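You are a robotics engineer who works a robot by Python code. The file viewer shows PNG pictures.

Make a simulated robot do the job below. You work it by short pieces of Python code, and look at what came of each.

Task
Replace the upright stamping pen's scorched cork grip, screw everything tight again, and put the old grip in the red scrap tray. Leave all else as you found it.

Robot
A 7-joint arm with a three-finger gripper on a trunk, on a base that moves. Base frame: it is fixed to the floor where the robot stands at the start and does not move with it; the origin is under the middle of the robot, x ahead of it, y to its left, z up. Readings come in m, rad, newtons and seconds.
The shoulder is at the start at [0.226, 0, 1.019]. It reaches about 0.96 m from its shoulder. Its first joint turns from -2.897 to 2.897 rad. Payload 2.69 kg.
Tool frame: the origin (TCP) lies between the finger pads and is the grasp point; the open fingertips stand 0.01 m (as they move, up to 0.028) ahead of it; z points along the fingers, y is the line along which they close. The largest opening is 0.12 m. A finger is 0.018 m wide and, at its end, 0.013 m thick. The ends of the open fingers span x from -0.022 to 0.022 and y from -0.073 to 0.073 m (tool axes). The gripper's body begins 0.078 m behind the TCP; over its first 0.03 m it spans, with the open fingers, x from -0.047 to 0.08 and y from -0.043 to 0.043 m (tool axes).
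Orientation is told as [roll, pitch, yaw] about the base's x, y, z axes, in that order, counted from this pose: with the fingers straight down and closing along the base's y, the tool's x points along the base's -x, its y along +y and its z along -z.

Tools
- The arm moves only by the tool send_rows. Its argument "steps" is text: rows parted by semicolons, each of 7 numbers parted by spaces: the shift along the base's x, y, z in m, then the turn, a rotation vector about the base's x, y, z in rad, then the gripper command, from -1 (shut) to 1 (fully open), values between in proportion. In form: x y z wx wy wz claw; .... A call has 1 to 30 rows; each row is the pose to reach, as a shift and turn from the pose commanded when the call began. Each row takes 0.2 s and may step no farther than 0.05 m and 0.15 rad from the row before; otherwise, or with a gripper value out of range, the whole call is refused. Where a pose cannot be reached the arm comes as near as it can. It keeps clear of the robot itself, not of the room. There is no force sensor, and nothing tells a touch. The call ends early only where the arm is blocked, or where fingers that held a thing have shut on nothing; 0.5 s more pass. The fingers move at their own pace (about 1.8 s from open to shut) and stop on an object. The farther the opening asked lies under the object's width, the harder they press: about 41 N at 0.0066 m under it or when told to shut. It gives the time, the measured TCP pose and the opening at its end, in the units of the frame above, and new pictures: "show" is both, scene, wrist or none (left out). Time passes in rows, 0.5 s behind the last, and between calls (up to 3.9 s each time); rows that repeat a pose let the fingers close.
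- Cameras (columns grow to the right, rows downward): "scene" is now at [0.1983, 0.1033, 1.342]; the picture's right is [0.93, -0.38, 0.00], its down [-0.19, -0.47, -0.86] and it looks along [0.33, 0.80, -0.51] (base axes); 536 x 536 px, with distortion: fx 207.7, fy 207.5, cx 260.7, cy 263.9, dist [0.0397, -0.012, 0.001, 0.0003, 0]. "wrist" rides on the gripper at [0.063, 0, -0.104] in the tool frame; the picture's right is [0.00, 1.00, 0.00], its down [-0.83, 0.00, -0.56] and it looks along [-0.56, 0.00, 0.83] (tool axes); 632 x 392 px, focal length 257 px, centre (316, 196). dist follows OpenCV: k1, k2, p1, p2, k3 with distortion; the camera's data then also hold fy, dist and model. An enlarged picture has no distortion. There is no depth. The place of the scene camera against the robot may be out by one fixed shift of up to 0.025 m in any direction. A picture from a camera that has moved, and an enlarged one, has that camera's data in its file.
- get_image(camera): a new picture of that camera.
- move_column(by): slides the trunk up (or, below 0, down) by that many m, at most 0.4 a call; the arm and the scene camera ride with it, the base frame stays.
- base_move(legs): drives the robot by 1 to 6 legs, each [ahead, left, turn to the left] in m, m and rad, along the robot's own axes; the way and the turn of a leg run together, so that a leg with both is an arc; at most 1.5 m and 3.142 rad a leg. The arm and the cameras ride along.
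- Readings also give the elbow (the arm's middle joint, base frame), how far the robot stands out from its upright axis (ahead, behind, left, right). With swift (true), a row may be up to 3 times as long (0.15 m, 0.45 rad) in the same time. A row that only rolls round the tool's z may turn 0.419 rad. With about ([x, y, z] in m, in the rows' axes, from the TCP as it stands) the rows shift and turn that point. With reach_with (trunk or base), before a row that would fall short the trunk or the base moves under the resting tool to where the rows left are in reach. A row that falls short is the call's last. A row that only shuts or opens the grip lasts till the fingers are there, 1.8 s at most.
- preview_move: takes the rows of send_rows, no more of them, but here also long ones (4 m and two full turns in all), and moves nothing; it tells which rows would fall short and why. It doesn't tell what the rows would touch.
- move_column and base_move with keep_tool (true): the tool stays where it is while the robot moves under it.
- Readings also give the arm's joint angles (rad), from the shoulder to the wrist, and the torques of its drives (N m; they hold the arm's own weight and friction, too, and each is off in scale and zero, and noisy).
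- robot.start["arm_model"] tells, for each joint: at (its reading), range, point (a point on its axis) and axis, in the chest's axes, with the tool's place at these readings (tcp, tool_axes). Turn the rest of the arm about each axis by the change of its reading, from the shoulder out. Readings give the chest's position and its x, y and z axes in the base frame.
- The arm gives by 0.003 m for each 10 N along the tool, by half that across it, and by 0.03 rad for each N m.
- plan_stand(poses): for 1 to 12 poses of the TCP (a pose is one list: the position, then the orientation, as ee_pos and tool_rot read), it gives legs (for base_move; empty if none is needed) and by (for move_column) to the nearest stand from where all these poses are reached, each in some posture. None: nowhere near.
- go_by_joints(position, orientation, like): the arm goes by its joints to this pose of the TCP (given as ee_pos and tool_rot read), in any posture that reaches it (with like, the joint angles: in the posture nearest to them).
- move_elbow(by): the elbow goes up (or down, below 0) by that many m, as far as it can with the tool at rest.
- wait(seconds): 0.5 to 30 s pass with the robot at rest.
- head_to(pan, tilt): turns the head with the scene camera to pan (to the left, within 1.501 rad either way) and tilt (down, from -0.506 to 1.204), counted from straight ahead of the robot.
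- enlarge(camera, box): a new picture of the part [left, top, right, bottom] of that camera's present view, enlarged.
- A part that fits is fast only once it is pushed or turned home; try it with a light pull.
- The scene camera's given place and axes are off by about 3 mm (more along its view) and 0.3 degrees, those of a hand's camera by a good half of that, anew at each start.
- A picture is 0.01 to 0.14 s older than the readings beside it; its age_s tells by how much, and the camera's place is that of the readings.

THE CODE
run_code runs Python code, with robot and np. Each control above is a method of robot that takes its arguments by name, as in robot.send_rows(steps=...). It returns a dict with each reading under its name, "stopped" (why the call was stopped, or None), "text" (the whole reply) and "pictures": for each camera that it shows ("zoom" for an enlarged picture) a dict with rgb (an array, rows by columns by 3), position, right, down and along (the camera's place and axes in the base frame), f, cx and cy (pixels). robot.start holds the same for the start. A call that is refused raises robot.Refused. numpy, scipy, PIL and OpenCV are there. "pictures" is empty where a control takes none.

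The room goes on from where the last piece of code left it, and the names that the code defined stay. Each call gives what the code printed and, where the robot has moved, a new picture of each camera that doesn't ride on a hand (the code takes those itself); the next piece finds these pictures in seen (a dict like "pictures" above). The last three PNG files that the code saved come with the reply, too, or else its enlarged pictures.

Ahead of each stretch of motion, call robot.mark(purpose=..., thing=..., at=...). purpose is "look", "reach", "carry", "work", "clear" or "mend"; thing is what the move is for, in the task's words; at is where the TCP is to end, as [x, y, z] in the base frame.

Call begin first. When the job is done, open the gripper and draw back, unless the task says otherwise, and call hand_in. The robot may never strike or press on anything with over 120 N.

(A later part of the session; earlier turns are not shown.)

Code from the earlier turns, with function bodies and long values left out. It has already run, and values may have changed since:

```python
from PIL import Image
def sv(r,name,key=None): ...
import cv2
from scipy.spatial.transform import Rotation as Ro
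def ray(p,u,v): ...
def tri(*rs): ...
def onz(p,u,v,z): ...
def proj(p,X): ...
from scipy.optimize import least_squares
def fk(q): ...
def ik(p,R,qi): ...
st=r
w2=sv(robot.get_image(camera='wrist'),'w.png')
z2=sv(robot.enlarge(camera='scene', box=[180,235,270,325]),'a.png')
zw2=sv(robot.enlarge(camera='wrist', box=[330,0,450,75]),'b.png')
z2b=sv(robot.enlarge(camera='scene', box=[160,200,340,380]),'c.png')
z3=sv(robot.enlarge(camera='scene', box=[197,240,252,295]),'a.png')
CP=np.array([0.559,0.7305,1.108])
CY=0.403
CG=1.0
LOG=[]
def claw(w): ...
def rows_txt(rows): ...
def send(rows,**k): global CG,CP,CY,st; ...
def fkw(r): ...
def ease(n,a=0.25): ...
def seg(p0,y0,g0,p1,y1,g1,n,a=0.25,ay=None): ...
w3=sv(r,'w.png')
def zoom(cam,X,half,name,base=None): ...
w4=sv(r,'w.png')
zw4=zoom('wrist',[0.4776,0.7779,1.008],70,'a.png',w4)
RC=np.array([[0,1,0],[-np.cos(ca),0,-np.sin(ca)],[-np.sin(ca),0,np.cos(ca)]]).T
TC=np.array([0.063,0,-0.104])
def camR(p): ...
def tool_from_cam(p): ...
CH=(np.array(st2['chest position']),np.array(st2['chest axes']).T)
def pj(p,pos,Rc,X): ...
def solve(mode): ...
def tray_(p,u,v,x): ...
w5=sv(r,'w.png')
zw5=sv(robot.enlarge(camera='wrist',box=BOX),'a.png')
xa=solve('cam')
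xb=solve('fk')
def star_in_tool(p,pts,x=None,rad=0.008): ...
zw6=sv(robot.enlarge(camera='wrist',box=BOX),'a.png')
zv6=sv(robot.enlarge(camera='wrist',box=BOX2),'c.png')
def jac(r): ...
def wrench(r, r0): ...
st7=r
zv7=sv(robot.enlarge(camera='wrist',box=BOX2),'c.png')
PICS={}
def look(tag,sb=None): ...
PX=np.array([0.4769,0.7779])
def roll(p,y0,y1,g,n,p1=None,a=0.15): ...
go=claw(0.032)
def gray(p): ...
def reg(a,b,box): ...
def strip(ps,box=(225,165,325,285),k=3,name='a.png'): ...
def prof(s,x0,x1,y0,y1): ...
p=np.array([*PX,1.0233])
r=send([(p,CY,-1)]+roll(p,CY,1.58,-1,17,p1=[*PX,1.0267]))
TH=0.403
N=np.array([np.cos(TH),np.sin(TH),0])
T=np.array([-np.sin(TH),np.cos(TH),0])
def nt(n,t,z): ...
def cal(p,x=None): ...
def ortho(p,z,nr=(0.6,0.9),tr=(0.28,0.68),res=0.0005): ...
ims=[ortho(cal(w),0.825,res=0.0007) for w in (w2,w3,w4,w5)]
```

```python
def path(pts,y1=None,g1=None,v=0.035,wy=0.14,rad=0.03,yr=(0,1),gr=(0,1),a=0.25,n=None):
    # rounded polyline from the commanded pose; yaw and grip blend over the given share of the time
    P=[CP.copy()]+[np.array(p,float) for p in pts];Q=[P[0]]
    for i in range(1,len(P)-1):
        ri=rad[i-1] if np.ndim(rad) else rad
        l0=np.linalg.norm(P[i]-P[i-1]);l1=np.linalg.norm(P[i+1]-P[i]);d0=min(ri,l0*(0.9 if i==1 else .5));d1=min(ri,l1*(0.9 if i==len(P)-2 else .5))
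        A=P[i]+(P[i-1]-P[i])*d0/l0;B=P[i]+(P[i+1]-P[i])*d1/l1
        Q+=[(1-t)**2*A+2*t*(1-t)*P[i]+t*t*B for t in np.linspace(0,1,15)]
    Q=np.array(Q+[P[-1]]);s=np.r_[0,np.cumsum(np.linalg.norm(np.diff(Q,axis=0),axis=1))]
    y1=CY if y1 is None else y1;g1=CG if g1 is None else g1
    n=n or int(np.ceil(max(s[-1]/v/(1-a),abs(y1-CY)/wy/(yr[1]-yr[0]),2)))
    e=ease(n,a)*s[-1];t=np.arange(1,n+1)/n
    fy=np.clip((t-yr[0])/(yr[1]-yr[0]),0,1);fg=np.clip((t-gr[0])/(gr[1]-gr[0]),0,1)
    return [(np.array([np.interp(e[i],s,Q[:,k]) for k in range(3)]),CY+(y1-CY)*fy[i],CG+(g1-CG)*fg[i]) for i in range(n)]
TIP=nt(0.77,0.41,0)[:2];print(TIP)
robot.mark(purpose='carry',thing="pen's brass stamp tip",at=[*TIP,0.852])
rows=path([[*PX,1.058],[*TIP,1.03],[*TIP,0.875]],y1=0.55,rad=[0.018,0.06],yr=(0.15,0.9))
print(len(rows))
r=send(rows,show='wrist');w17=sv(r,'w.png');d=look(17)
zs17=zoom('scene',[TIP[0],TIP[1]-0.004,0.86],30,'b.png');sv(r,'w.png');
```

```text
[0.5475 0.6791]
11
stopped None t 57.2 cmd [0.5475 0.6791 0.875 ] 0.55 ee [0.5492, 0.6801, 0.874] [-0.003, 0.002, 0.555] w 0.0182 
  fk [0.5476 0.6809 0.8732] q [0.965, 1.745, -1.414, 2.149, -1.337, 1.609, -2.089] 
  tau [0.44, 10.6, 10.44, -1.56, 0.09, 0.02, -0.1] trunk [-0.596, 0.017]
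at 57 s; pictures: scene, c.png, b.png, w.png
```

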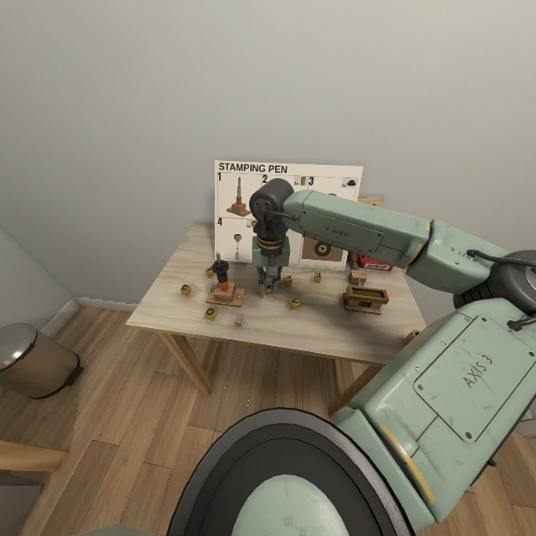

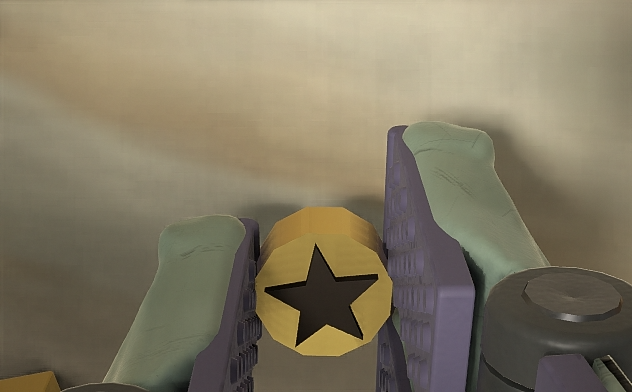

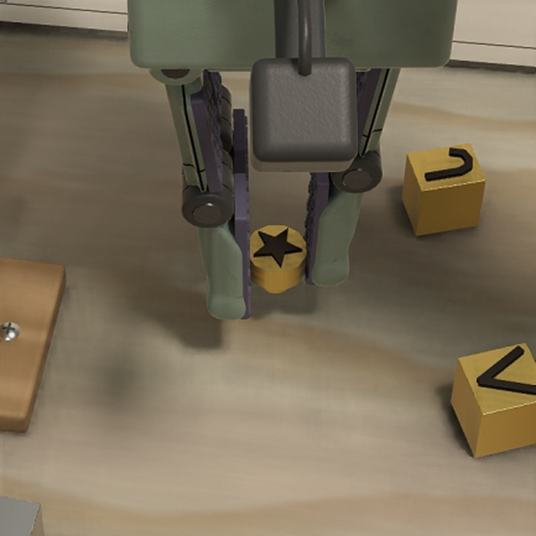

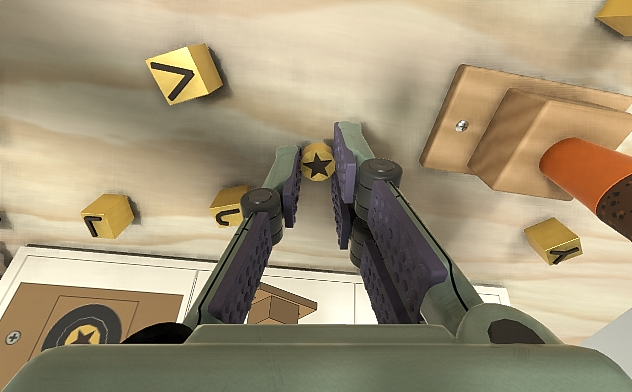

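```python
za17=sv(robot.enlarge(camera='wrist',box=[380,55,580,180]),'a.png')
zb17=sv(robot.enlarge(camera='wrist',box=[125,35,245,110]),'b.png')
zc17=sv(robot.enlarge(camera='scene',box=[195,245,260,310]),'c.png')
print('screw',tri(ray(cal(zw2),93,162),ray(cal(w17),461.5,126),ray(cal(w4),327,55),ray(cal(w5),328,57)))
```

```text
screw (array([0.4919, 0.7437, 0.8288]), [0.0007574141984760636, 0.00016346961503768603, 0.0007048653239236251, 0.0005535819759418161])
at 57 s; pictures: a.png, b.png, c.png
```

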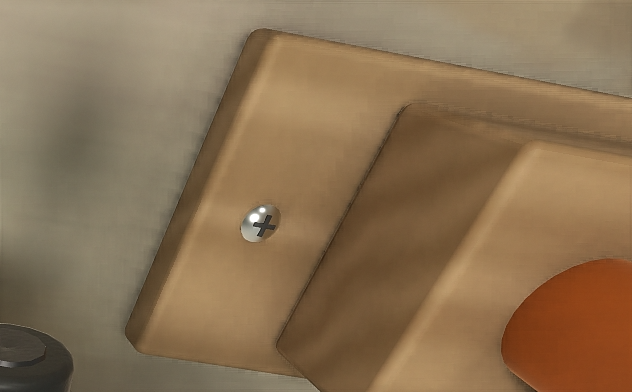

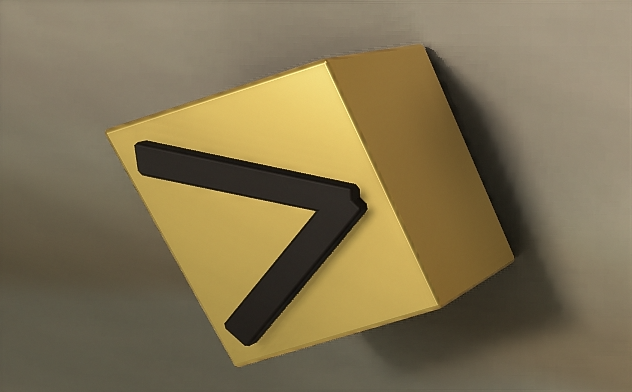

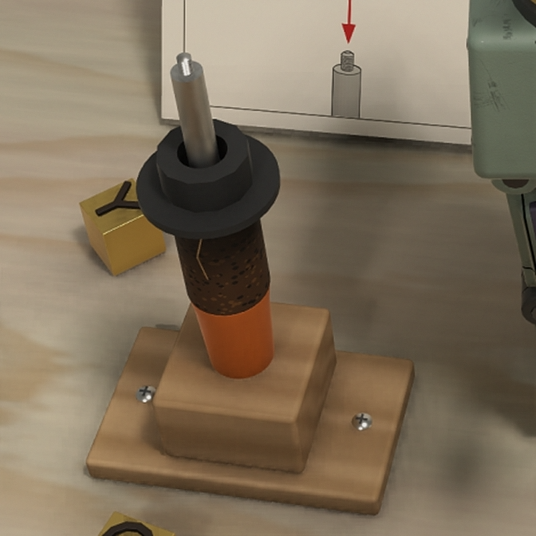

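```python
c=cal(zb17)
Vc=np.mean([onz(c,u,v,0.839) for u,v in [(107,133),(326,61),(439,307),(236,366)]],0);uv=proj(c,Vc)
Vt,e=tri(ray(c,*uv),ray(cal(w2),220.5,26));print('V top',Vt,e)
def zon(p,u,v,xy):
    X,e=tri(ray(p,u,v),(np.array([xy[0],xy[1],0.]),np.array([0,0,1.])));return round(X[2],4),round(2*e[0],4)
print('table',zon(c,426,45,onz(c,326,61,Vt[2])),zon(c,514,260,onz(c,439,307,Vt[2])))
sg,an,_=star_in_tool(PICS[16]['w'],[(316,142),(399,185),(379,270),(289,280),(247,203)]);print('star in tool',sg,an)
tp,R=tool_from_cam(w17);print(tp,R[:,2])
obs=[(z2,(215.5,75.5),[0.4776,0.7775,1.0068]),(z2,(349,363),[0.4919,0.7437,0.8288]),(zs17,(277,246),tp+R@sg),(z2,(28,311),[0.427,0.8858,0.8397]),(z2b,(401,302),Vt)]
def scal(p,x=None):
    x=xs if x is None else x
    Rc=Ro.from_rotvec(x[3:]).as_matrix()@camR(p);q=dict(p);q.update(position=p['position']+x[:3],right=Rc[:,0],down=Rc[:,1],along=Rc[:,2]);return q
f=lambda x:np.r_[np.concatenate([(proj(scal(p,x),X)-uv)/p['f']/0.0015 for p,uv,X in obs]),x[:3]/0.015,x[3:]/0.005]
s=least_squares(f,np.zeros(6),x_scale=0.01);xs=s.x;print(xs,s.fun)
AX=np.array([0.4776,0.7775]);c=scal(zc17)
print('stud top',zon(c,185,55,AX),'shoulder',zon(c,187,71,AX),'collar top',zon(c,203,148,AX),'flange top',zon(c,208.5,178,AX),'block top',zon(c,241,352,AX))
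c=scal(z3)
print('star',zon(c,378/2,152/2,AX),'collar top',zon(c,434/2,452/2,AX))
toward=(c['position'][:2]-AX);toward/=np.linalg.norm(toward)
print('head top',zon(c,386/2,211/2,AX+toward*.0095),'head bottom',zon(c,396/2,268/2,AX+toward*.0095),'neck bottom',zon(c,402/2,289/2,AX+toward*.005))
print('hub top',zon(c,446/2,527/2,AX+toward*.0137),'hub bottom',zon(c,458/2,593/2,AX+toward*.0137),'flange bottom',zon(c,468/2,657/2,AX+toward*.0215),'cork bottom',zon(c,500/2,839/2,AX+toward*.0128))
c=cal(zw2);print('bore r',[np.linalg.norm(onz(c,u,v,0.9595)[:2]-onz(c,404,179,0.9595)[:2]) for u,v in [(359,185),(405,128),(398,234)]],'hub r',[np.linalg.norm(onz(c,u,v,0.9595)[:2]-onz(c,404,179,0.9595)[:2]) for u,v in [(321,183),(420,79),(388,277)]])
H=np.array([onz(c,u,v,0.9595) for u,v in [(321,183),(420,79),(388,277)]])-onz(c,404,179,0.9595);print(np.degrees(np.arctan2(H[:,1],H[:,0]))%30)
```

```text
V top [0.5489 0.6004 0.8437] [0.0004681022104388611, 0.0004681022104387977]
table (np.float64(0.8196), 0.0) (np.float64(0.8203), 0.0)
star in tool [0.0013 0.0005 0.0146] -7.385155237337304
[0.5482 0.6784 0.8732] [-0.0026 -0.0046 -1.    ]
[-0.0013  0.0013 -0.0043 -0.004   0.0103  0.0052] [ 1.0894 -2.3659  0.014   0.4286  0.1786 -0.9729  0.2701  2.8035 -1.7506
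  0.7526 -0.0866  0.0881 -0.2837 -0.7944  2.0505  1.0457]
stud top (np.float64(0.9932), 0.001) shoulder (np.float64(0.9873), 0.0013) collar top (np.float64(0.9566), 0.0012) flange top (np.float64(0.9439), 0.0013) block top (np.float64(0.8606), 0.0022)
star (np.float64(1.0045), 0.0011) collar top (np.float64(0.9554), 0.0017)
head top (np.float64(1.0036), 0.0015) head bottom (np.float64(0.9948), 0.0017) neck bottom (np.float64(0.9874), 0.0015)
hub top (np.float64(0.9557), 0.002) hub bottom (np.float64(0.9439), 0.0022) flange bottom (np.float64(0.9405), 0.0025) cork bottom (np.float64(0.8954), 0.0033)
bore r [np.float64(0.007105321869183444), np.float64(0.006887980462016822), np.float64(0.007613607814156886)] hub r [np.float64(0.013209319304297851), np.float64(0.013086389903154024), np.float64(0.013746349225441984)]
[25.8891 23.9748 23.7537]
at 57 s; pictures: none, as the robot has not moved
```

```python
st17=st
r=send(path([[*TIP,0.852]],n=4));print(wrench(r,st17));look(18)
zs18=zoom('scene',[TIP[0],TIP[1]-0.004,0.86],30,'b.png')
```

```text
stopped None t 58.2 cmd [0.5475 0.6791 0.852 ] 0.55 ee [0.5468, 0.6803, 0.8554] [-0.003, 0.001, 0.555] w 0.0182 
  fk [0.5461 0.6814 0.8556] q [0.963, 1.723, -1.452, 2.164, -1.377, 1.587, -2.082] 
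  tau [0.46, 9.32, 6.26, -0.25, -0.08, -0.17, 0.05] trunk [-0.596, 0.017]
[  0.33   0.52 -11.59  -0.13]
at 58 s; pictures: scene, a.png, c.png, b.png
```

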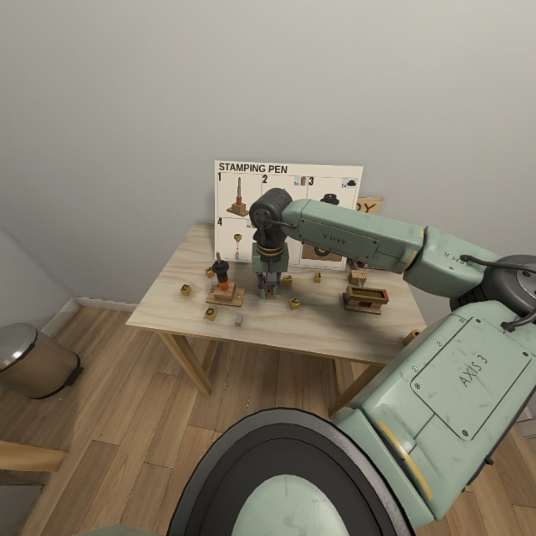

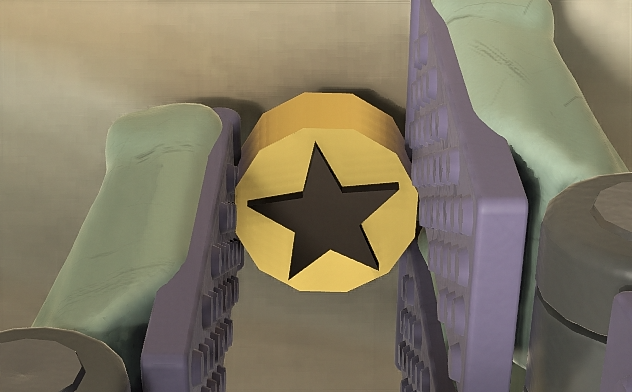

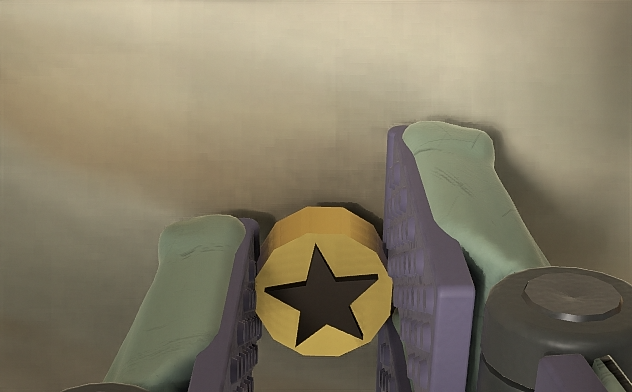

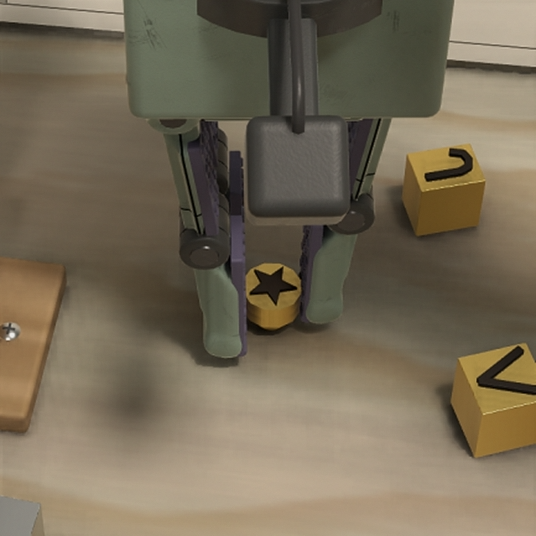

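```python
robot.mark(purpose='clear',thing="pen's brass stamp tip",at=[*TIP,0.855])
p=np.array([*TIP,0.855])
r=send([(p,CY,-1),(p,CY,claw(0.036))]);look(19)
zs19=zoom('scene',[TIP[0],TIP[1]-0.004,0.86],30,'b.png')
robot.mark(purpose='reach',thing="pen's black collar",at=[*PX,0.974])
rows=path([[*TIP,1.05],[*PX,1.05],[*PX,0.995]],y1=-4.04,g1=claw(0.042),rad=[0.07,0.03],yr=(0.15,1),gr=(0.3,0.7),wy=0.26)
print(len(rows))
r=send(rows,swift=True,show='wrist');w20=r['pictures']['wrist'];look(20,[190,235,290,335]);
```

```text
stopped None t 59.1 cmd [0.5475 0.6791 0.855 ] 0.55 ee [0.5487, 0.6794, 0.853] [-0.003, 0.001, 0.547] w 0.0358 
  fk [0.547  0.6801 0.8543] q [0.967, 1.724, -1.454, 2.166, -1.379, 1.585, -2.073] 
  tau [0.69, 10.68, 10.13, -0.94, 0.13, 0.05, -0.05] trunk [-0.596, 0.017]
21
stopped None t 63.7 cmd [0.4769 0.7779 0.995 ] -4.04 ee [0.4766, 0.7778, 0.9955] [-0.002, 0.005, 2.245] w 0.0422 
  fk [0.4743 0.7794 0.9964] q [0.682, 2.023, -1.262, 1.984, -1.037, 1.649, 2.697] 
  tau [1.13, 9.71, 9.63, -3.98, 0.11, 0.03, -0.12] trunk [-0.596, 0.017]
at 64 s; pictures: scene, a.png, b.png, c.png
```

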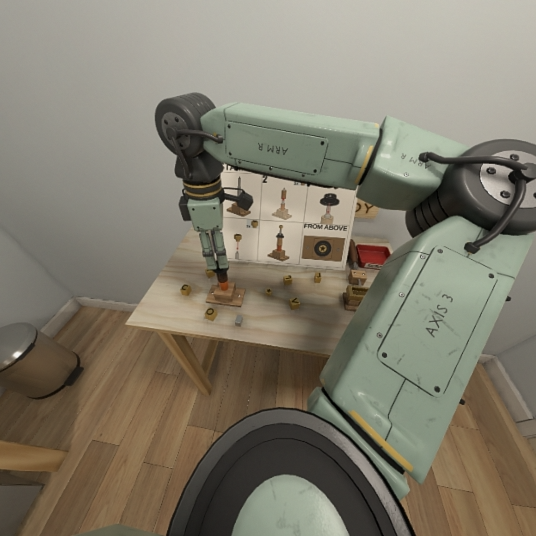

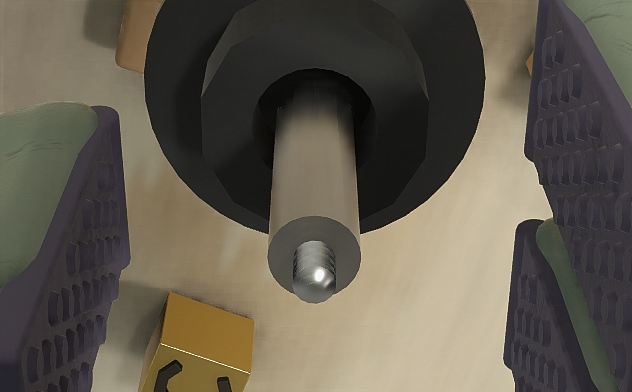

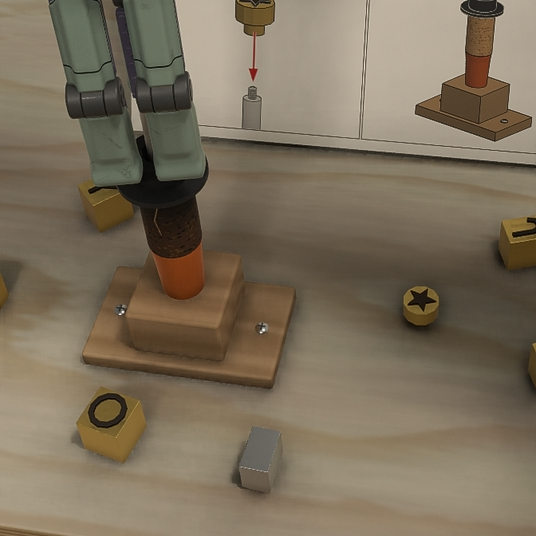

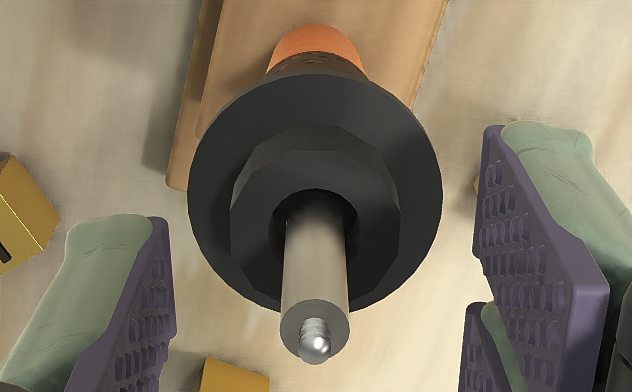

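```python
def tz(p,u,v,z,x=None):
    o,d=tray_(p,u,v,xa if x is None else x);return o+d*(z-o[2])/d[2]
def tsize(p,u,v,wpx,D,x=None):
    o,d=tray_(p,u,v,xa if x is None else x);return o+d*p['f']*D/wpx
P=PICS[20]
for x in (xa,xb):
    print('shoulder',tz(P['w'],314.5,257,0.009,x),tsize(P['w'],314.5,257,93,0.009,x))
    print('collar top',tz(P['v'],316,229,0.0405,x),'flange',tz(P['v'],315,205,0.0525,x),tsize(P['v'],315,205,255,0.042,x))
    print('gripped star',tz(zw6,326.5,225,0.016,x),'collar',tz(zv6,324,173,0.0645,x),'| st7',tz(zv7,324,171,0.0652,x))
for c_,y_,g_,r_ in LOG:
    q=np.array(r_['joint angles']);pf=CH[1]@fk(q)[0]+CH[0]
    print(c_,round(y_,2),round(g_,1),(pf-c_)*1000,(np.array(r_['ee_pos'])-c_)*1000,r_['chest position'],r_['chest axes'][0])
```

```text
shoulder [-0.0001 -0.0006  0.009 ] [-0.0007 -0.0006  0.0101]
collar top [ 0.0002 -0.0004  0.0405] flange [-0.0008 -0.0006  0.0525] [-0.001  -0.0006  0.053 ]
gripped star [-0.0003  0.0006  0.016 ] collar [0.0003 0.001  0.0645] | st7 [0.0004 0.001  0.0652]
shoulder [ 0.0006 -0.001   0.009 ] [-0.     -0.001   0.0101]
collar top [ 0.0008 -0.0008  0.0405] flange [-0.0001 -0.001   0.0525] [-0.0003 -0.001   0.053 ]
gripped star [0.0004 0.0002 0.016 ] collar [0.0009 0.0006 0.0645] | st7 [0.001  0.0006 0.0652]
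[0.479 0.774 1.085] -1.67 0.0 [-0.0382 -1.6026 -1.389 ] [-0.6 -0.2 -0.9] [0.1177, 0.439, 1.0185] [0.9194, 0.3932, 0.0001]
[0.478  0.7785 1.045 ] -4.04 -0.3 [ 0.2324 -1.5319 -1.8588] [ 0.2 -0.1 -0.1] [0.1178, 0.439, 1.0186] [0.9194, 0.3932, 0.0]
[0.4772 0.7783 1.021 ] -4.04 -0.5 [ 0.3087 -0.6842 -1.1569] [0.6 0.7 0. ] [0.1178, 0.439, 1.0186] [0.9194, 0.3932, 0.0]
[0.4772 0.7783 1.021 ] -4.04 -1 [ 0.3097 -0.6844 -1.3344] [ 0.2  0.4 -0.1] [0.1177, 0.439, 1.0186] [0.9194, 0.3933, 0.0001]
[0.4769 0.778  1.022 ] 1.2 -1.0 [ 0.2097 -0.8896 -1.923 ] [-0.8  0.8 -1. ] [0.118, 0.4389, 1.019] [0.9194, 0.3932, -0.0002]
[0.4769 0.7778 1.0245] 1.2 -1 [ 0.8077 -1.2245 -4.4232] [-0.7  1.1 -3.5] [0.1178, 0.4401, 1.0196] [0.9194, 0.3933, -0.0004]
[0.4769 0.7779 1.0217] -4.04 -0.5 [-0.8496 -0.9014 -1.3898] [-0.8  0.6 -1. ] [0.1176, 0.4399, 1.0199] [0.9194, 0.3933, -0.0001]
[0.4769 0.7779 1.0245] 1.2 -1.0 [ 0.5584 -1.2882 -2.4719] [ 0.4  0.6 -2.5] [0.1179, 0.4402, 1.0192] [0.9194, 0.3933, -0.0005]
[0.4769 0.7779 1.0222] -4.04 -0.5 [ 0.405  -0.7007 -0.8819] [ 0.1  0.6 -0.1] [0.1175, 0.4399, 1.0196] [0.9194, 0.3932, 0.0001]
[0.4769 0.7779 1.0255] 1.2 -1.0 [ 0.0446 -1.3861 -3.8069] [-0.4 -1.  -3.1] [0.1182, 0.4401, 1.0201] [0.9195, 0.3931, -0.0008]
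[0.4769 0.7779 1.0228] -4.04 -0.5 [-0.1404 -0.5638 -0.3027] [-0.8 -0.7 -0.6] [0.1175, 0.44, 1.0188] [0.9194, 0.3933, -0.0001]
[0.4769 0.7779 1.026 ] 1.58 -1.0 [ 0.3933 -1.5311 -2.2807] [-0.4 -0.7 -3.3] [0.1178, 0.4404, 1.0187] [0.9194, 0.3934, -0.0007]
[0.4769 0.7779 1.0233] -4.18 -0.5 [-0.4414 -0.5994 -1.6922] [-1.6  1.5 -0.4] [0.1164, 0.4407, 1.0203] [0.9194, 0.3932, 0.0001]
[0.4769 0.7779 1.0267] 1.58 -1.0 [-0.3112 -1.2264 -0.0728] [-0.1  0.9  1.2] [0.1165, 0.4407, 1.0201] [0.9194, 0.3932, -0.0001]
[0.5475 0.6791 0.875 ] 0.55 -1.0 [ 1.5815 -0.4546 -3.6825] [ 1.6795  0.9673 -1.    ] [0.1165, 0.4407, 1.0205] [0.9194, 0.3932, 0.0]
[0.5475 0.6791 0.852 ] 0.55 -1.0 [0.4148 0.1436 1.0585] [-0.7205  1.1673  3.4   ] [0.1161, 0.4405, 1.0208] [0.9194, 0.3933, 0.0007]
[0.5475 0.6791 0.855 ] 0.55 -0.4 [ 0.9966 -1.2356 -2.5928] [ 1.1795  0.2673 -2.    ] [0.1165, 0.4407, 1.0205] [0.9194, 0.3932, 0.0]
[0.4769 0.7779 0.995 ] -4.04 -0.3 [-1.0592 -0.7656  0.0993] [-0.3 -0.1  0.5] [0.1165, 0.4407, 1.02] [0.9194, 0.3933, 0.0]
at 64 s; pictures: none, as the robot has not moved
```

```python
PC=np.array([0.4775,0.7785])
robot.mark(purpose='reach',thing="pen's black collar",at=[*PC,0.974])
rows=path([[*PC,0.974]],g1=claw(0.038),n=4)
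r=send(rows+[(rows[-1][0],CY,-1)]);print(wrench(r,PICS[20]['st']))
SB2=[188,240,248,300]
look(21,SB2);
```

```text
stopped None t 65.7 cmd [0.4775 0.7785 0.974 ] -4.04 ee [0.4773, 0.7791, 0.9748] [0.001, 0.004, 2.245] w 0.0255 
  fk [0.4758 0.7793 0.9738] q [0.682, 2.002, -1.304, 2.014, -1.07, 1.613, 2.702] 
  tau [1.0, 9.93, 10.09, -4.64, -0.47, -0.32, -0.09] trunk [-0.596, 0.017]
[ 1.79  2.05  0.73 -0.02]
at 66 s; pictures: scene, a.png, b.png, c.png
```

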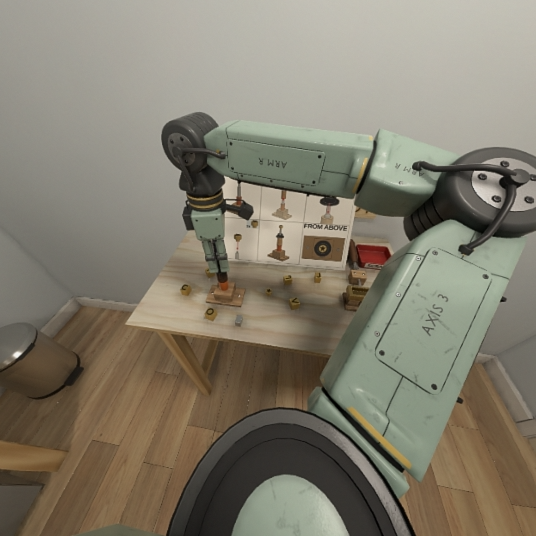

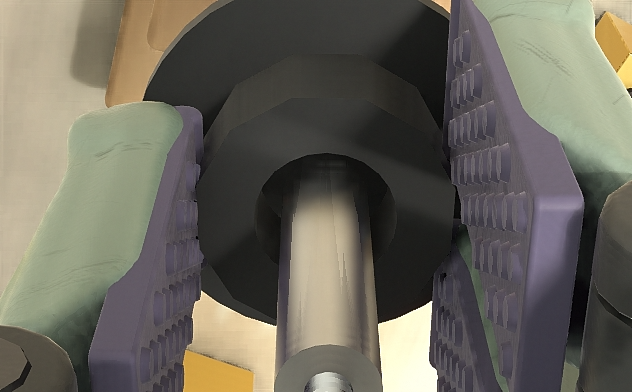

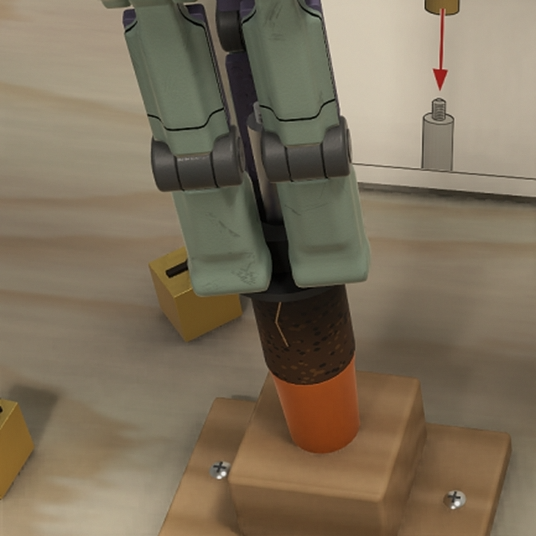

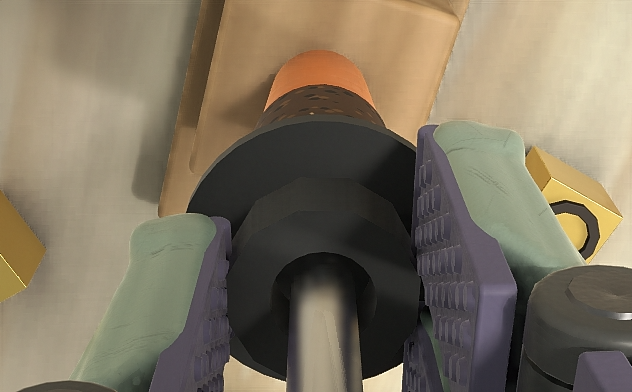

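```python
robot.mark(purpose='work',thing="pen's black collar (light pull)",at=[*PC,0.977])
r=send([(CP+[0,0,0.003],CY,-1)]);print(wrench(r,PICS[21]['st']));look(22,SB2);
print(reg(PICS[21]['v'],PICS[22]['v'],(250,30,400,110)))
```

```text
stopped None t 66.1 cmd [0.4775 0.7785 0.977 ] -4.04 ee [0.4774, 0.7791, 0.9748] [0.001, 0.004, 2.245] w 0.0255 
  fk [0.4756 0.7795 0.9738] q [0.682, 2.004, -1.304, 2.014, -1.068, 1.613, 2.702] 
  tau [1.89, 11.4, 12.85, -6.54, -0.69, -0.24, -0.12] trunk [-0.596, 0.017]
[ 1.27 -0.27  8.86  0.02]
[-0.0433 -0.025 ]
at 66 s; pictures: scene, a.png, b.png, c.png
```

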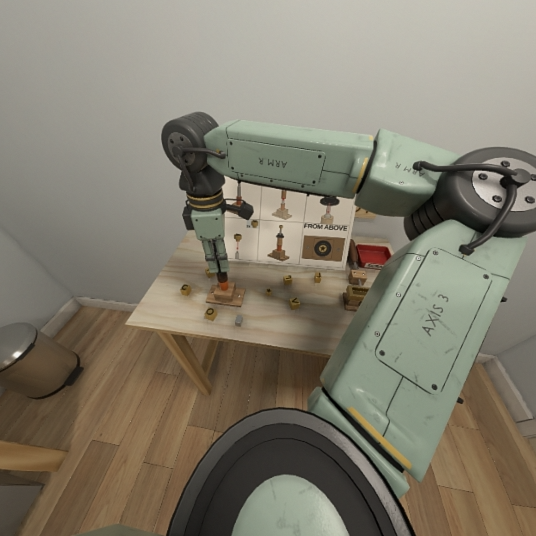

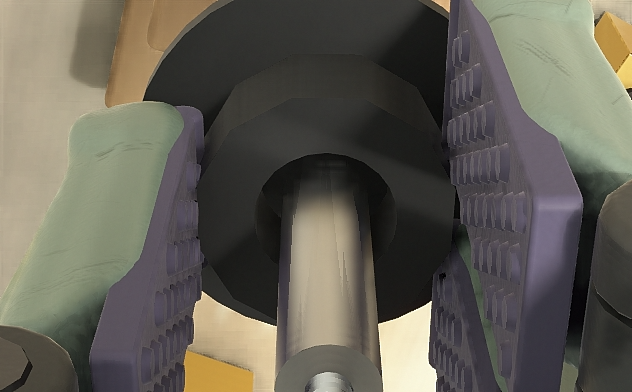

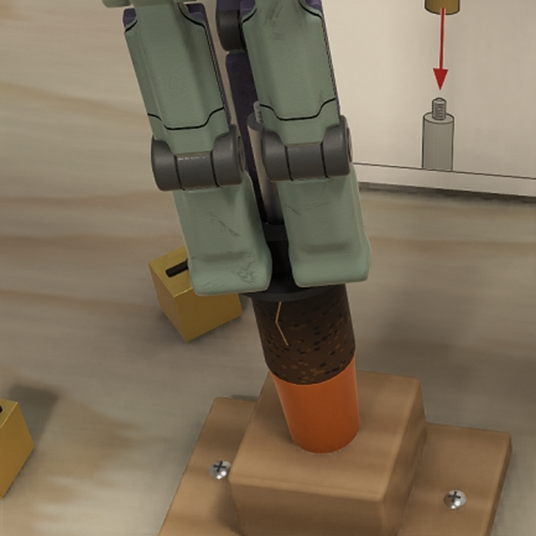

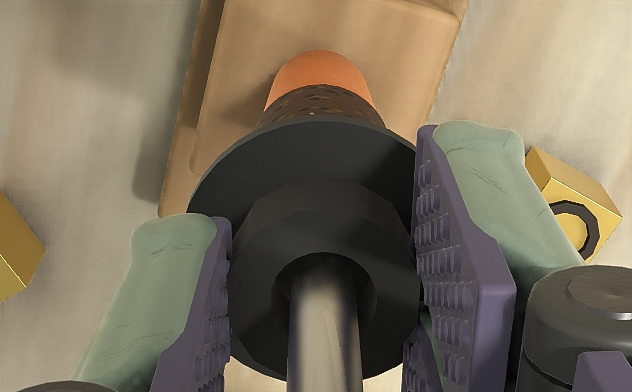

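```python
robot.mark(purpose='work',thing="pen's black collar (unscrew)",at=[*PX,0.9785])
r=send(roll(CP,CY,1.58,-1,17,p1=[*PX,0.9785]));print(wrench(r,PICS[16]['st']));look(23,SB2);
```

```text
stopped None t 69.8 cmd [0.4769 0.7779 0.9785] 1.58 ee [0.4766, 0.7774, 0.9742] [-0.002, -0.001, 1.581] w 0.0255 
  fk [0.477  0.7794 0.9747] q [0.609, 1.791, -1.182, 2.018, -1.197, 1.813, -2.819] 
  tau [-0.64, 12.37, 14.79, -3.62, 0.32, -0.36, -0.07] trunk [-0.596, 0.017]
[-1.94  1.57 13.3   0.09]
at 70 s; pictures: scene, a.png, b.png, c.png
```

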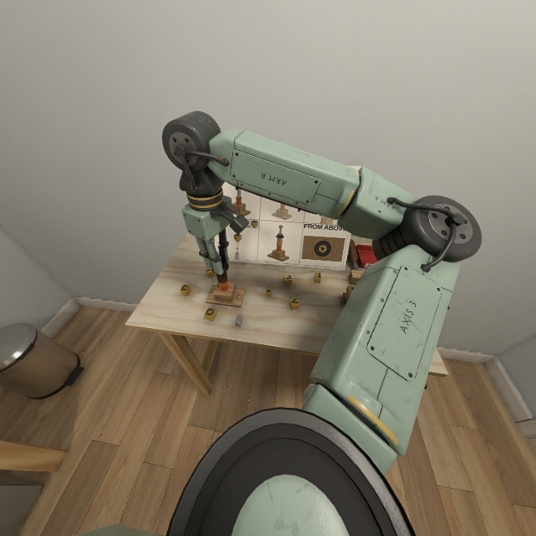

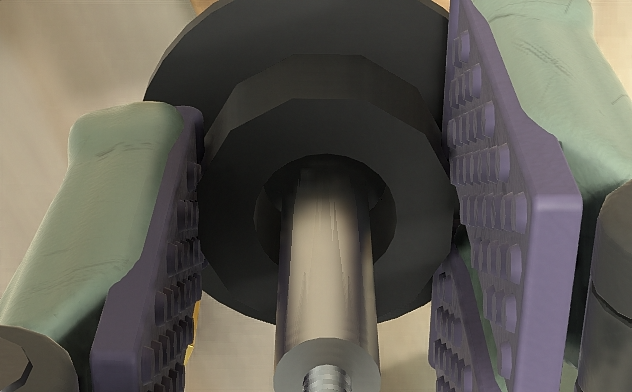

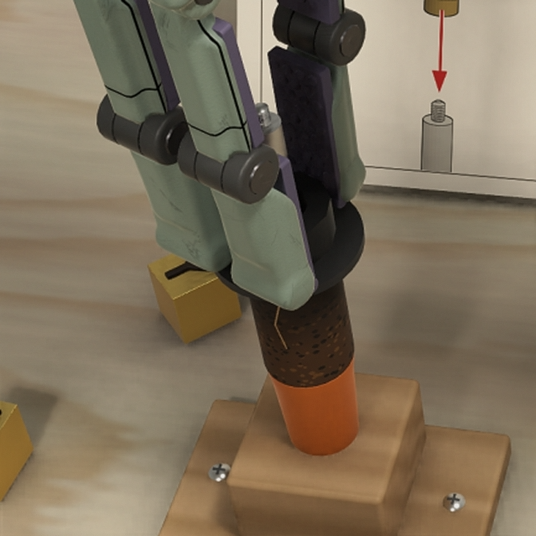

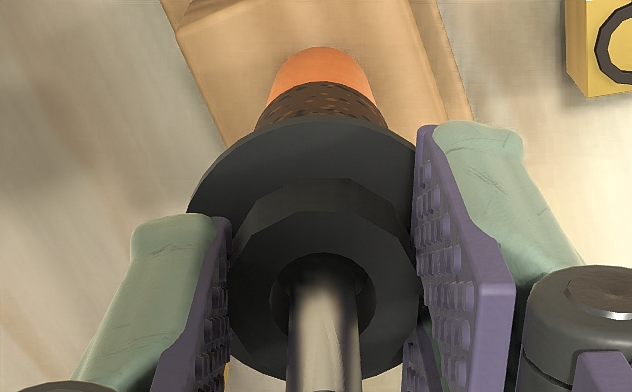

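```python
gc=claw(0.039);PC=np.array([0.4773,0.7782])
zc=0.975
for k in range(2):
    p=np.array([*PC,zc])
    robot.mark(purpose='work',thing="pen's black collar (unscrew)",at=[*PC,zc+0.0038])
    r=send([(p,CY,-1),(p,CY,gc)]+roll(p,CY,-4.18,gc,17)); look(24+2*k,SB2)
    r=send([(p,CY,-1)]+roll(p,CY,1.58,-1,17,p1=[*PC,zc+0.0038])); F=wrench(r,PICS[16]['st']);print('F',F); look(25+2*k,SB2)
    zc+=0.0009
    if F[2]<5 or r['stopped']: break
```

```text
stopped None t 74.5 cmd [0.4773 0.7782 0.975 ] -4.18 ee [0.477, 0.7783, 0.9747] [0.001, -0.001, 2.101] w 0.0387 
  fk [0.4776 0.7781 0.9749] q [0.695, 2.021, -1.309, 2.016, -1.056, 1.593, 2.833] 
  tau [0.37, 9.53, 9.65, -3.82, 0.04, 0.09, -0.09] trunk [-0.596, 0.017]
stopped None t 79.1 cmd [0.4773 0.7782 0.9788] 1.58 ee [0.4779, 0.7788, 0.9756] [0.002, 0.005, 1.583] w 0.0259 
  fk [0.4769 0.7783 0.9761] q [0.604, 1.784, -1.175, 2.011, -1.196, 1.829, -2.822] 
  tau [0.64, 11.81, 12.53, -3.49, -0.24, 0.04, -0.08] trunk [-0.596, 0.017]
F [1.06 0.66 7.89 0.1 ]
stopped None t 83.7 cmd [0.4773 0.7782 0.9759] -4.18 ee [0.4766, 0.7787, 0.9749] [0.0, 0.0, 2.1] w 0.0389 
  fk [0.4758 0.7789 0.9756] q [0.689, 2.019, -1.306, 2.014, -1.054, 1.599, 2.836] 
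  tau [1.45, 10.18, 9.31, -3.74, 0.1, 0.0, -0.02] trunk [-0.596, 0.017]
stopped None t 88.3 cmd [0.4773 0.7782 0.9797] 1.58 ee [0.4779, 0.7786, 0.9776] [0.001, -0.002, 1.583] w 0.0254 
  fk [0.4771 0.7793 0.977 ] q [0.607, 1.784, -1.173, 2.012, -1.197, 1.822, -2.822] 
  tau [0.6, 11.7, 12.35, -3.3, -0.23, 0.01, -0.09] trunk [-0.596, 0.017]
F [0.95 0.68 7.26 0.11]
at 88 s; pictures: scene, a.png, b.png, c.png
```

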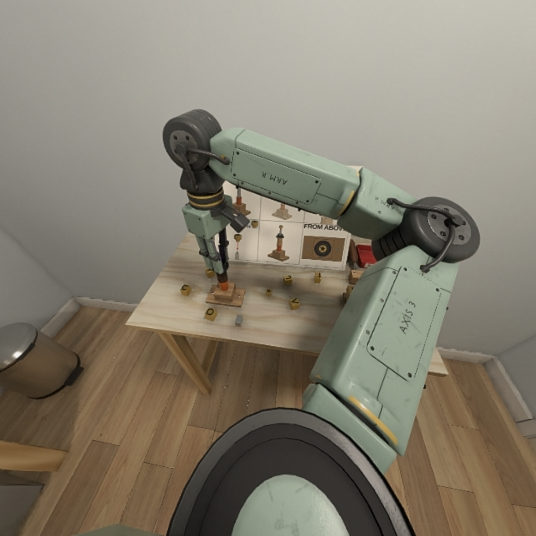

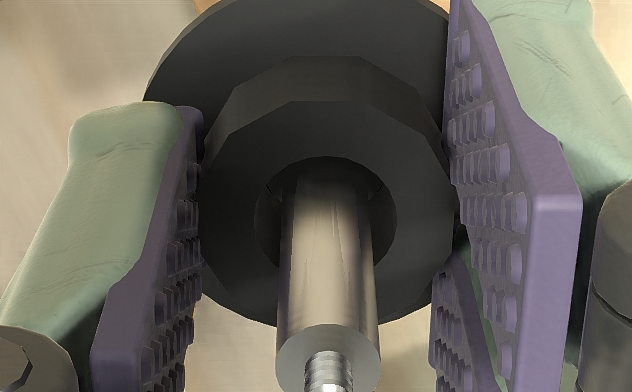

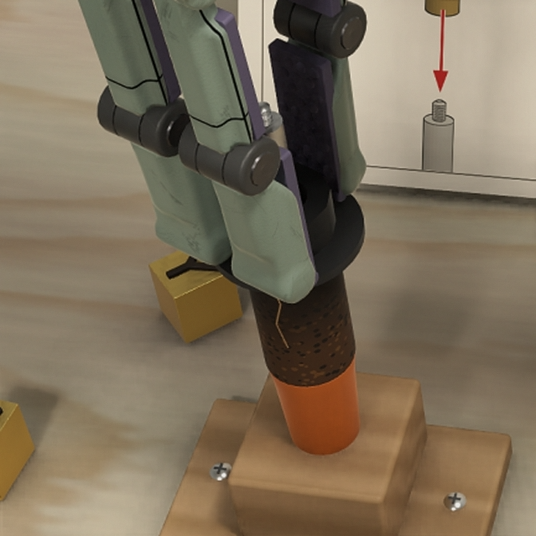

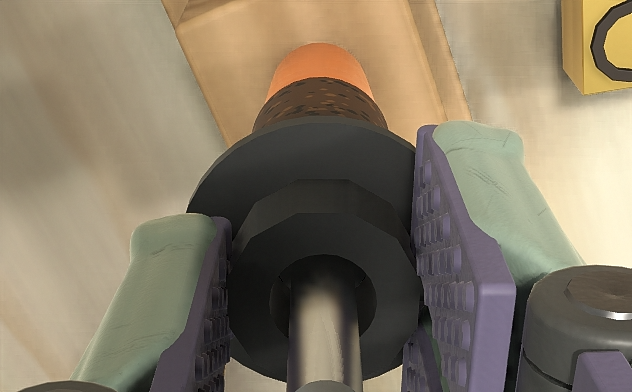

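```python
zc=0.977
for k in range(2,4):
    p=np.array([*PC,zc])
    robot.mark(purpose='work',thing="pen's black collar (unscrew)",at=[*PC,zc+0.004])
    r=send([(p,CY,-1),(p,CY,gc)]+roll(p,CY,-4.18,gc,17)); look(24+2*k,SB2)
    r=send([(p,CY,-1)]+roll(p,CY,1.58,-1,17,p1=[*PC,zc+0.004])); F=wrench(r,PICS[16]['st']);print('F',F); look(25+2*k,SB2)
    zc+=0.001
    if F[2]<5 or r['stopped']: break
```

```text
stopped None t 92.7 cmd [0.4773 0.7782 0.977 ] -4.18 ee [0.4777, 0.7788, 0.9773] [-0.001, 0.001, 2.1] w 0.0387 
  fk [0.4771 0.7786 0.9764] q [0.691, 2.023, -1.306, 2.012, -1.054, 1.599, 2.834] 
  tau [0.6, 9.86, 8.99, -4.27, 0.0, 0.09, -0.1] trunk [-0.596, 0.017]
stopped None t 97.4 cmd [0.4773 0.7782 0.981 ] 1.58 ee [0.4775, 0.7792, 0.9804] [0.003, 0.001, 1.583] w 0.0255 
  fk [0.4778 0.7791 0.9808] q [0.602, 1.787, -1.168, 2.002, -1.192, 1.833, -2.824] 
  tau [0.54, 11.14, 9.53, -2.37, 0.11, 0.12, -0.01] trunk [-0.596, 0.017]
F [-0.22 -0.3   0.69  0.03]
at 97 s; pictures: scene, a.png, b.png, c.png
```

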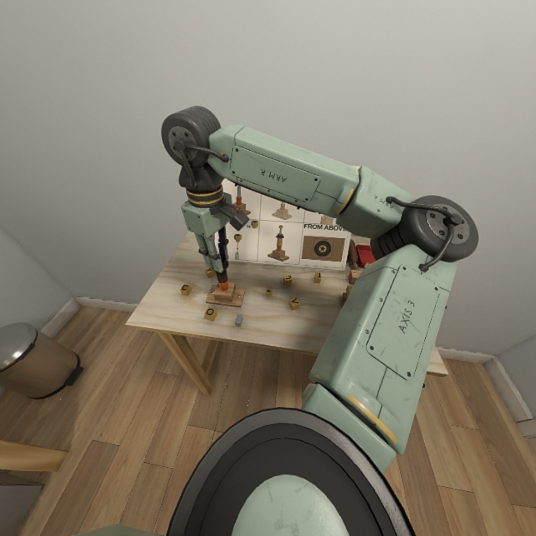

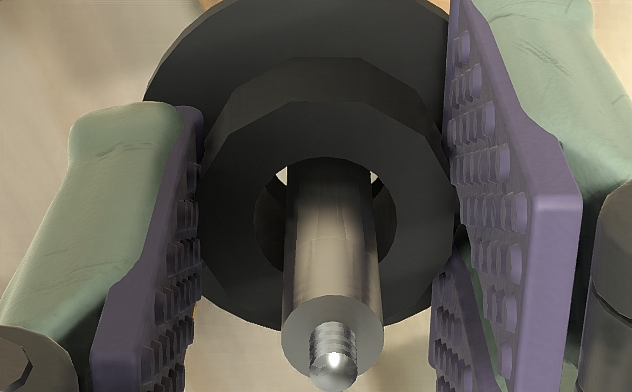

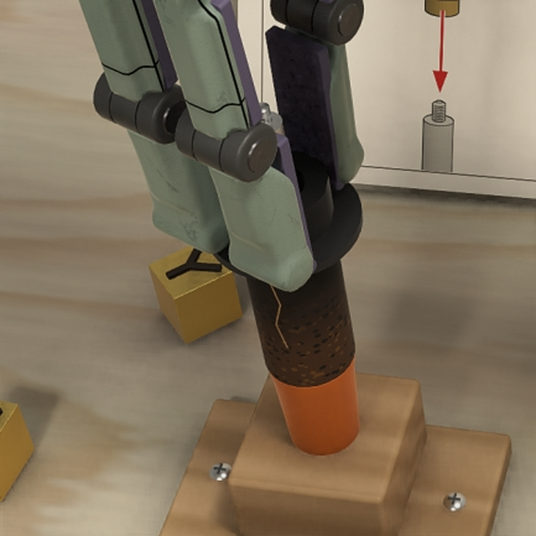

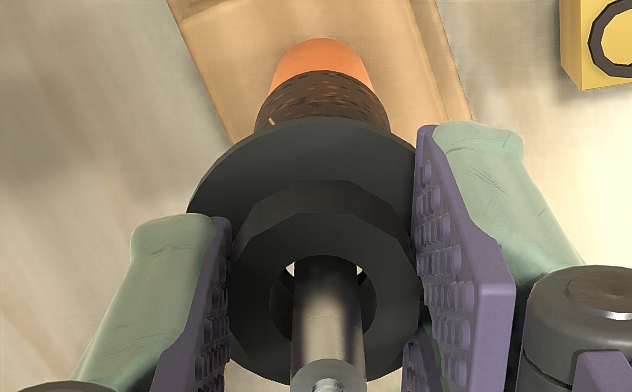

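```python
COL=nt(0.695,0.405,0)[:2];print(COL)
robot.mark(purpose='carry',thing="pen's black collar",at=[*COL,0.8555])
rows=path([[0.4769,0.7782,1.062],[*COL,1.05],[*COL,0.8555]],y1=0.55,rad=[0.022,0.05],yr=(0.25,0.85),v=0.03,a=0.3)
print(len(rows),[round(x[0][2],3) for x in rows])
r=send(rows,show='wrist');w30=r['pictures']['wrist'];print(wrench(r,PICS[19]['st']));look(30,[195,240,295,340]);
```

```text
[0.4805 0.6451]
19 [np.float64(0.984), np.float64(0.991), np.float64(1.004), np.float64(1.021), np.float64(1.044), np.float64(1.06), np.float64(1.058), np.float64(1.055), np.float64(1.05), np.float64(1.031), np.float64(1.004), np.float64(0.975), np.float64(0.946), np.float64(0.919), np.float64(0.896), np.float64(0.878), np.float64(0.866), np.float64(0.858), np.float64(0.856)]
stopped None t 101.5 cmd [0.4805 0.6451 0.8555] 0.55 ee [0.48, 0.6461, 0.8545] [-0.005, -0.002, 0.555] w 0.0255 
  fk [0.4796 0.647  0.8545] q [1.084, 1.785, -1.414, 2.405, -1.314, 1.518, -1.963] 
  tau [1.32, 8.91, 8.91, -1.26, 0.01, -0.01, 0.0] trunk [-0.596, 0.017]
[ 0.73  0.47 -5.56 -0.08]
at 102 s; pictures: scene, a.png, b.png, c.png
```

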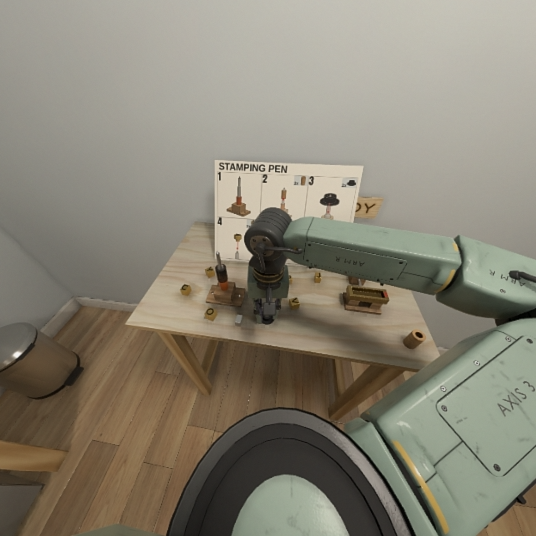

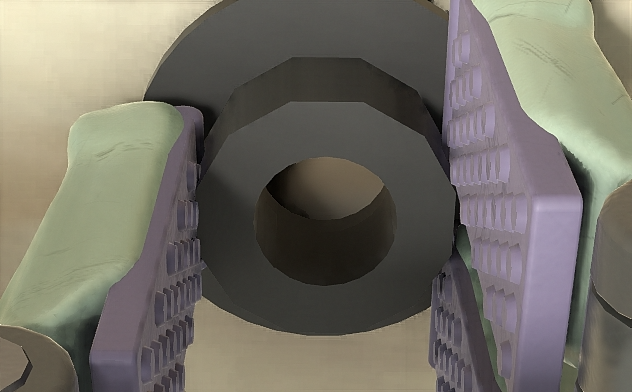

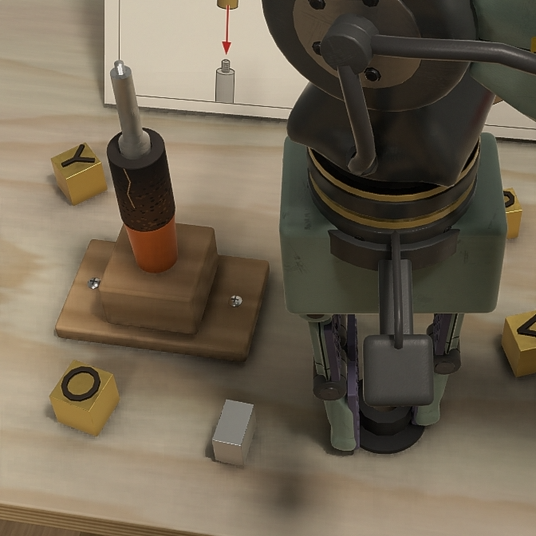

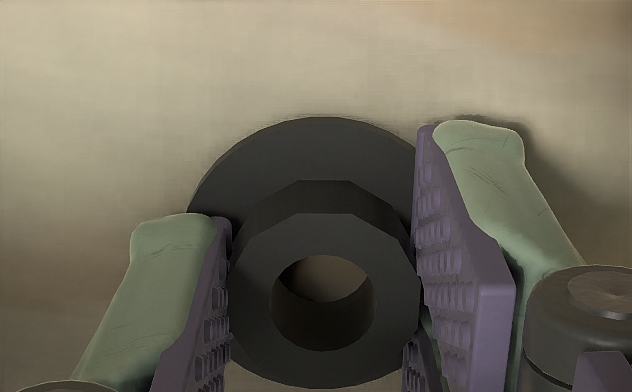

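```python
zn30=sv(robot.enlarge(camera='scene',box=[385,310,445,370]),'d.png')
robot.mark(purpose='clear',thing="pen's black collar",at=[*COL,0.8555])
r=send([(CP,CY,claw(0.042))]);look(31)
robot.mark(purpose='reach',thing="scorched cork grip",at=[*PC,0.948])
rows=path([[*COL,1.052],[*PC,1.052],[*PC,0.948]],y1=0.4,g1=claw(0.044),rad=[0.07,0.028],yr=(0.2,0.8),gr=(0.3,0.7),v=0.035)
print(len(rows))
r=send(rows,show='wrist');w32=r['pictures']['wrist'];look(32,SB2);
```

```text
stopped None t 102.3 cmd [0.4805 0.6451 0.8555] 0.55 ee [0.4799, 0.646, 0.8546] [-0.003, -0.002, 0.547] w 0.0417 
  fk [0.4798 0.6468 0.8544] q [1.084, 1.787, -1.415, 2.405, -1.314, 1.517, -1.955] 
  tau [0.83, 9.2, 8.69, -1.76, 0.1, 0.07, -0.03] trunk [-0.596, 0.017]
16
stopped None t 106.0 cmd [0.4773 0.7782 0.948 ] 0.4 ee [0.4767, 0.7783, 0.9472] [-0.001, 0.002, 0.401] w 0.0446 
  fk [0.4751 0.7785 0.9473] q [0.658, 1.881, -1.3, 2.053, -1.168, 1.656, -1.684] 
  tau [0.46, 10.26, 9.94, -3.17, 0.06, -0.01, -0.07] trunk [-0.596, 0.017]
at 106 s; pictures: scene, a.png, b.png, c.png
```

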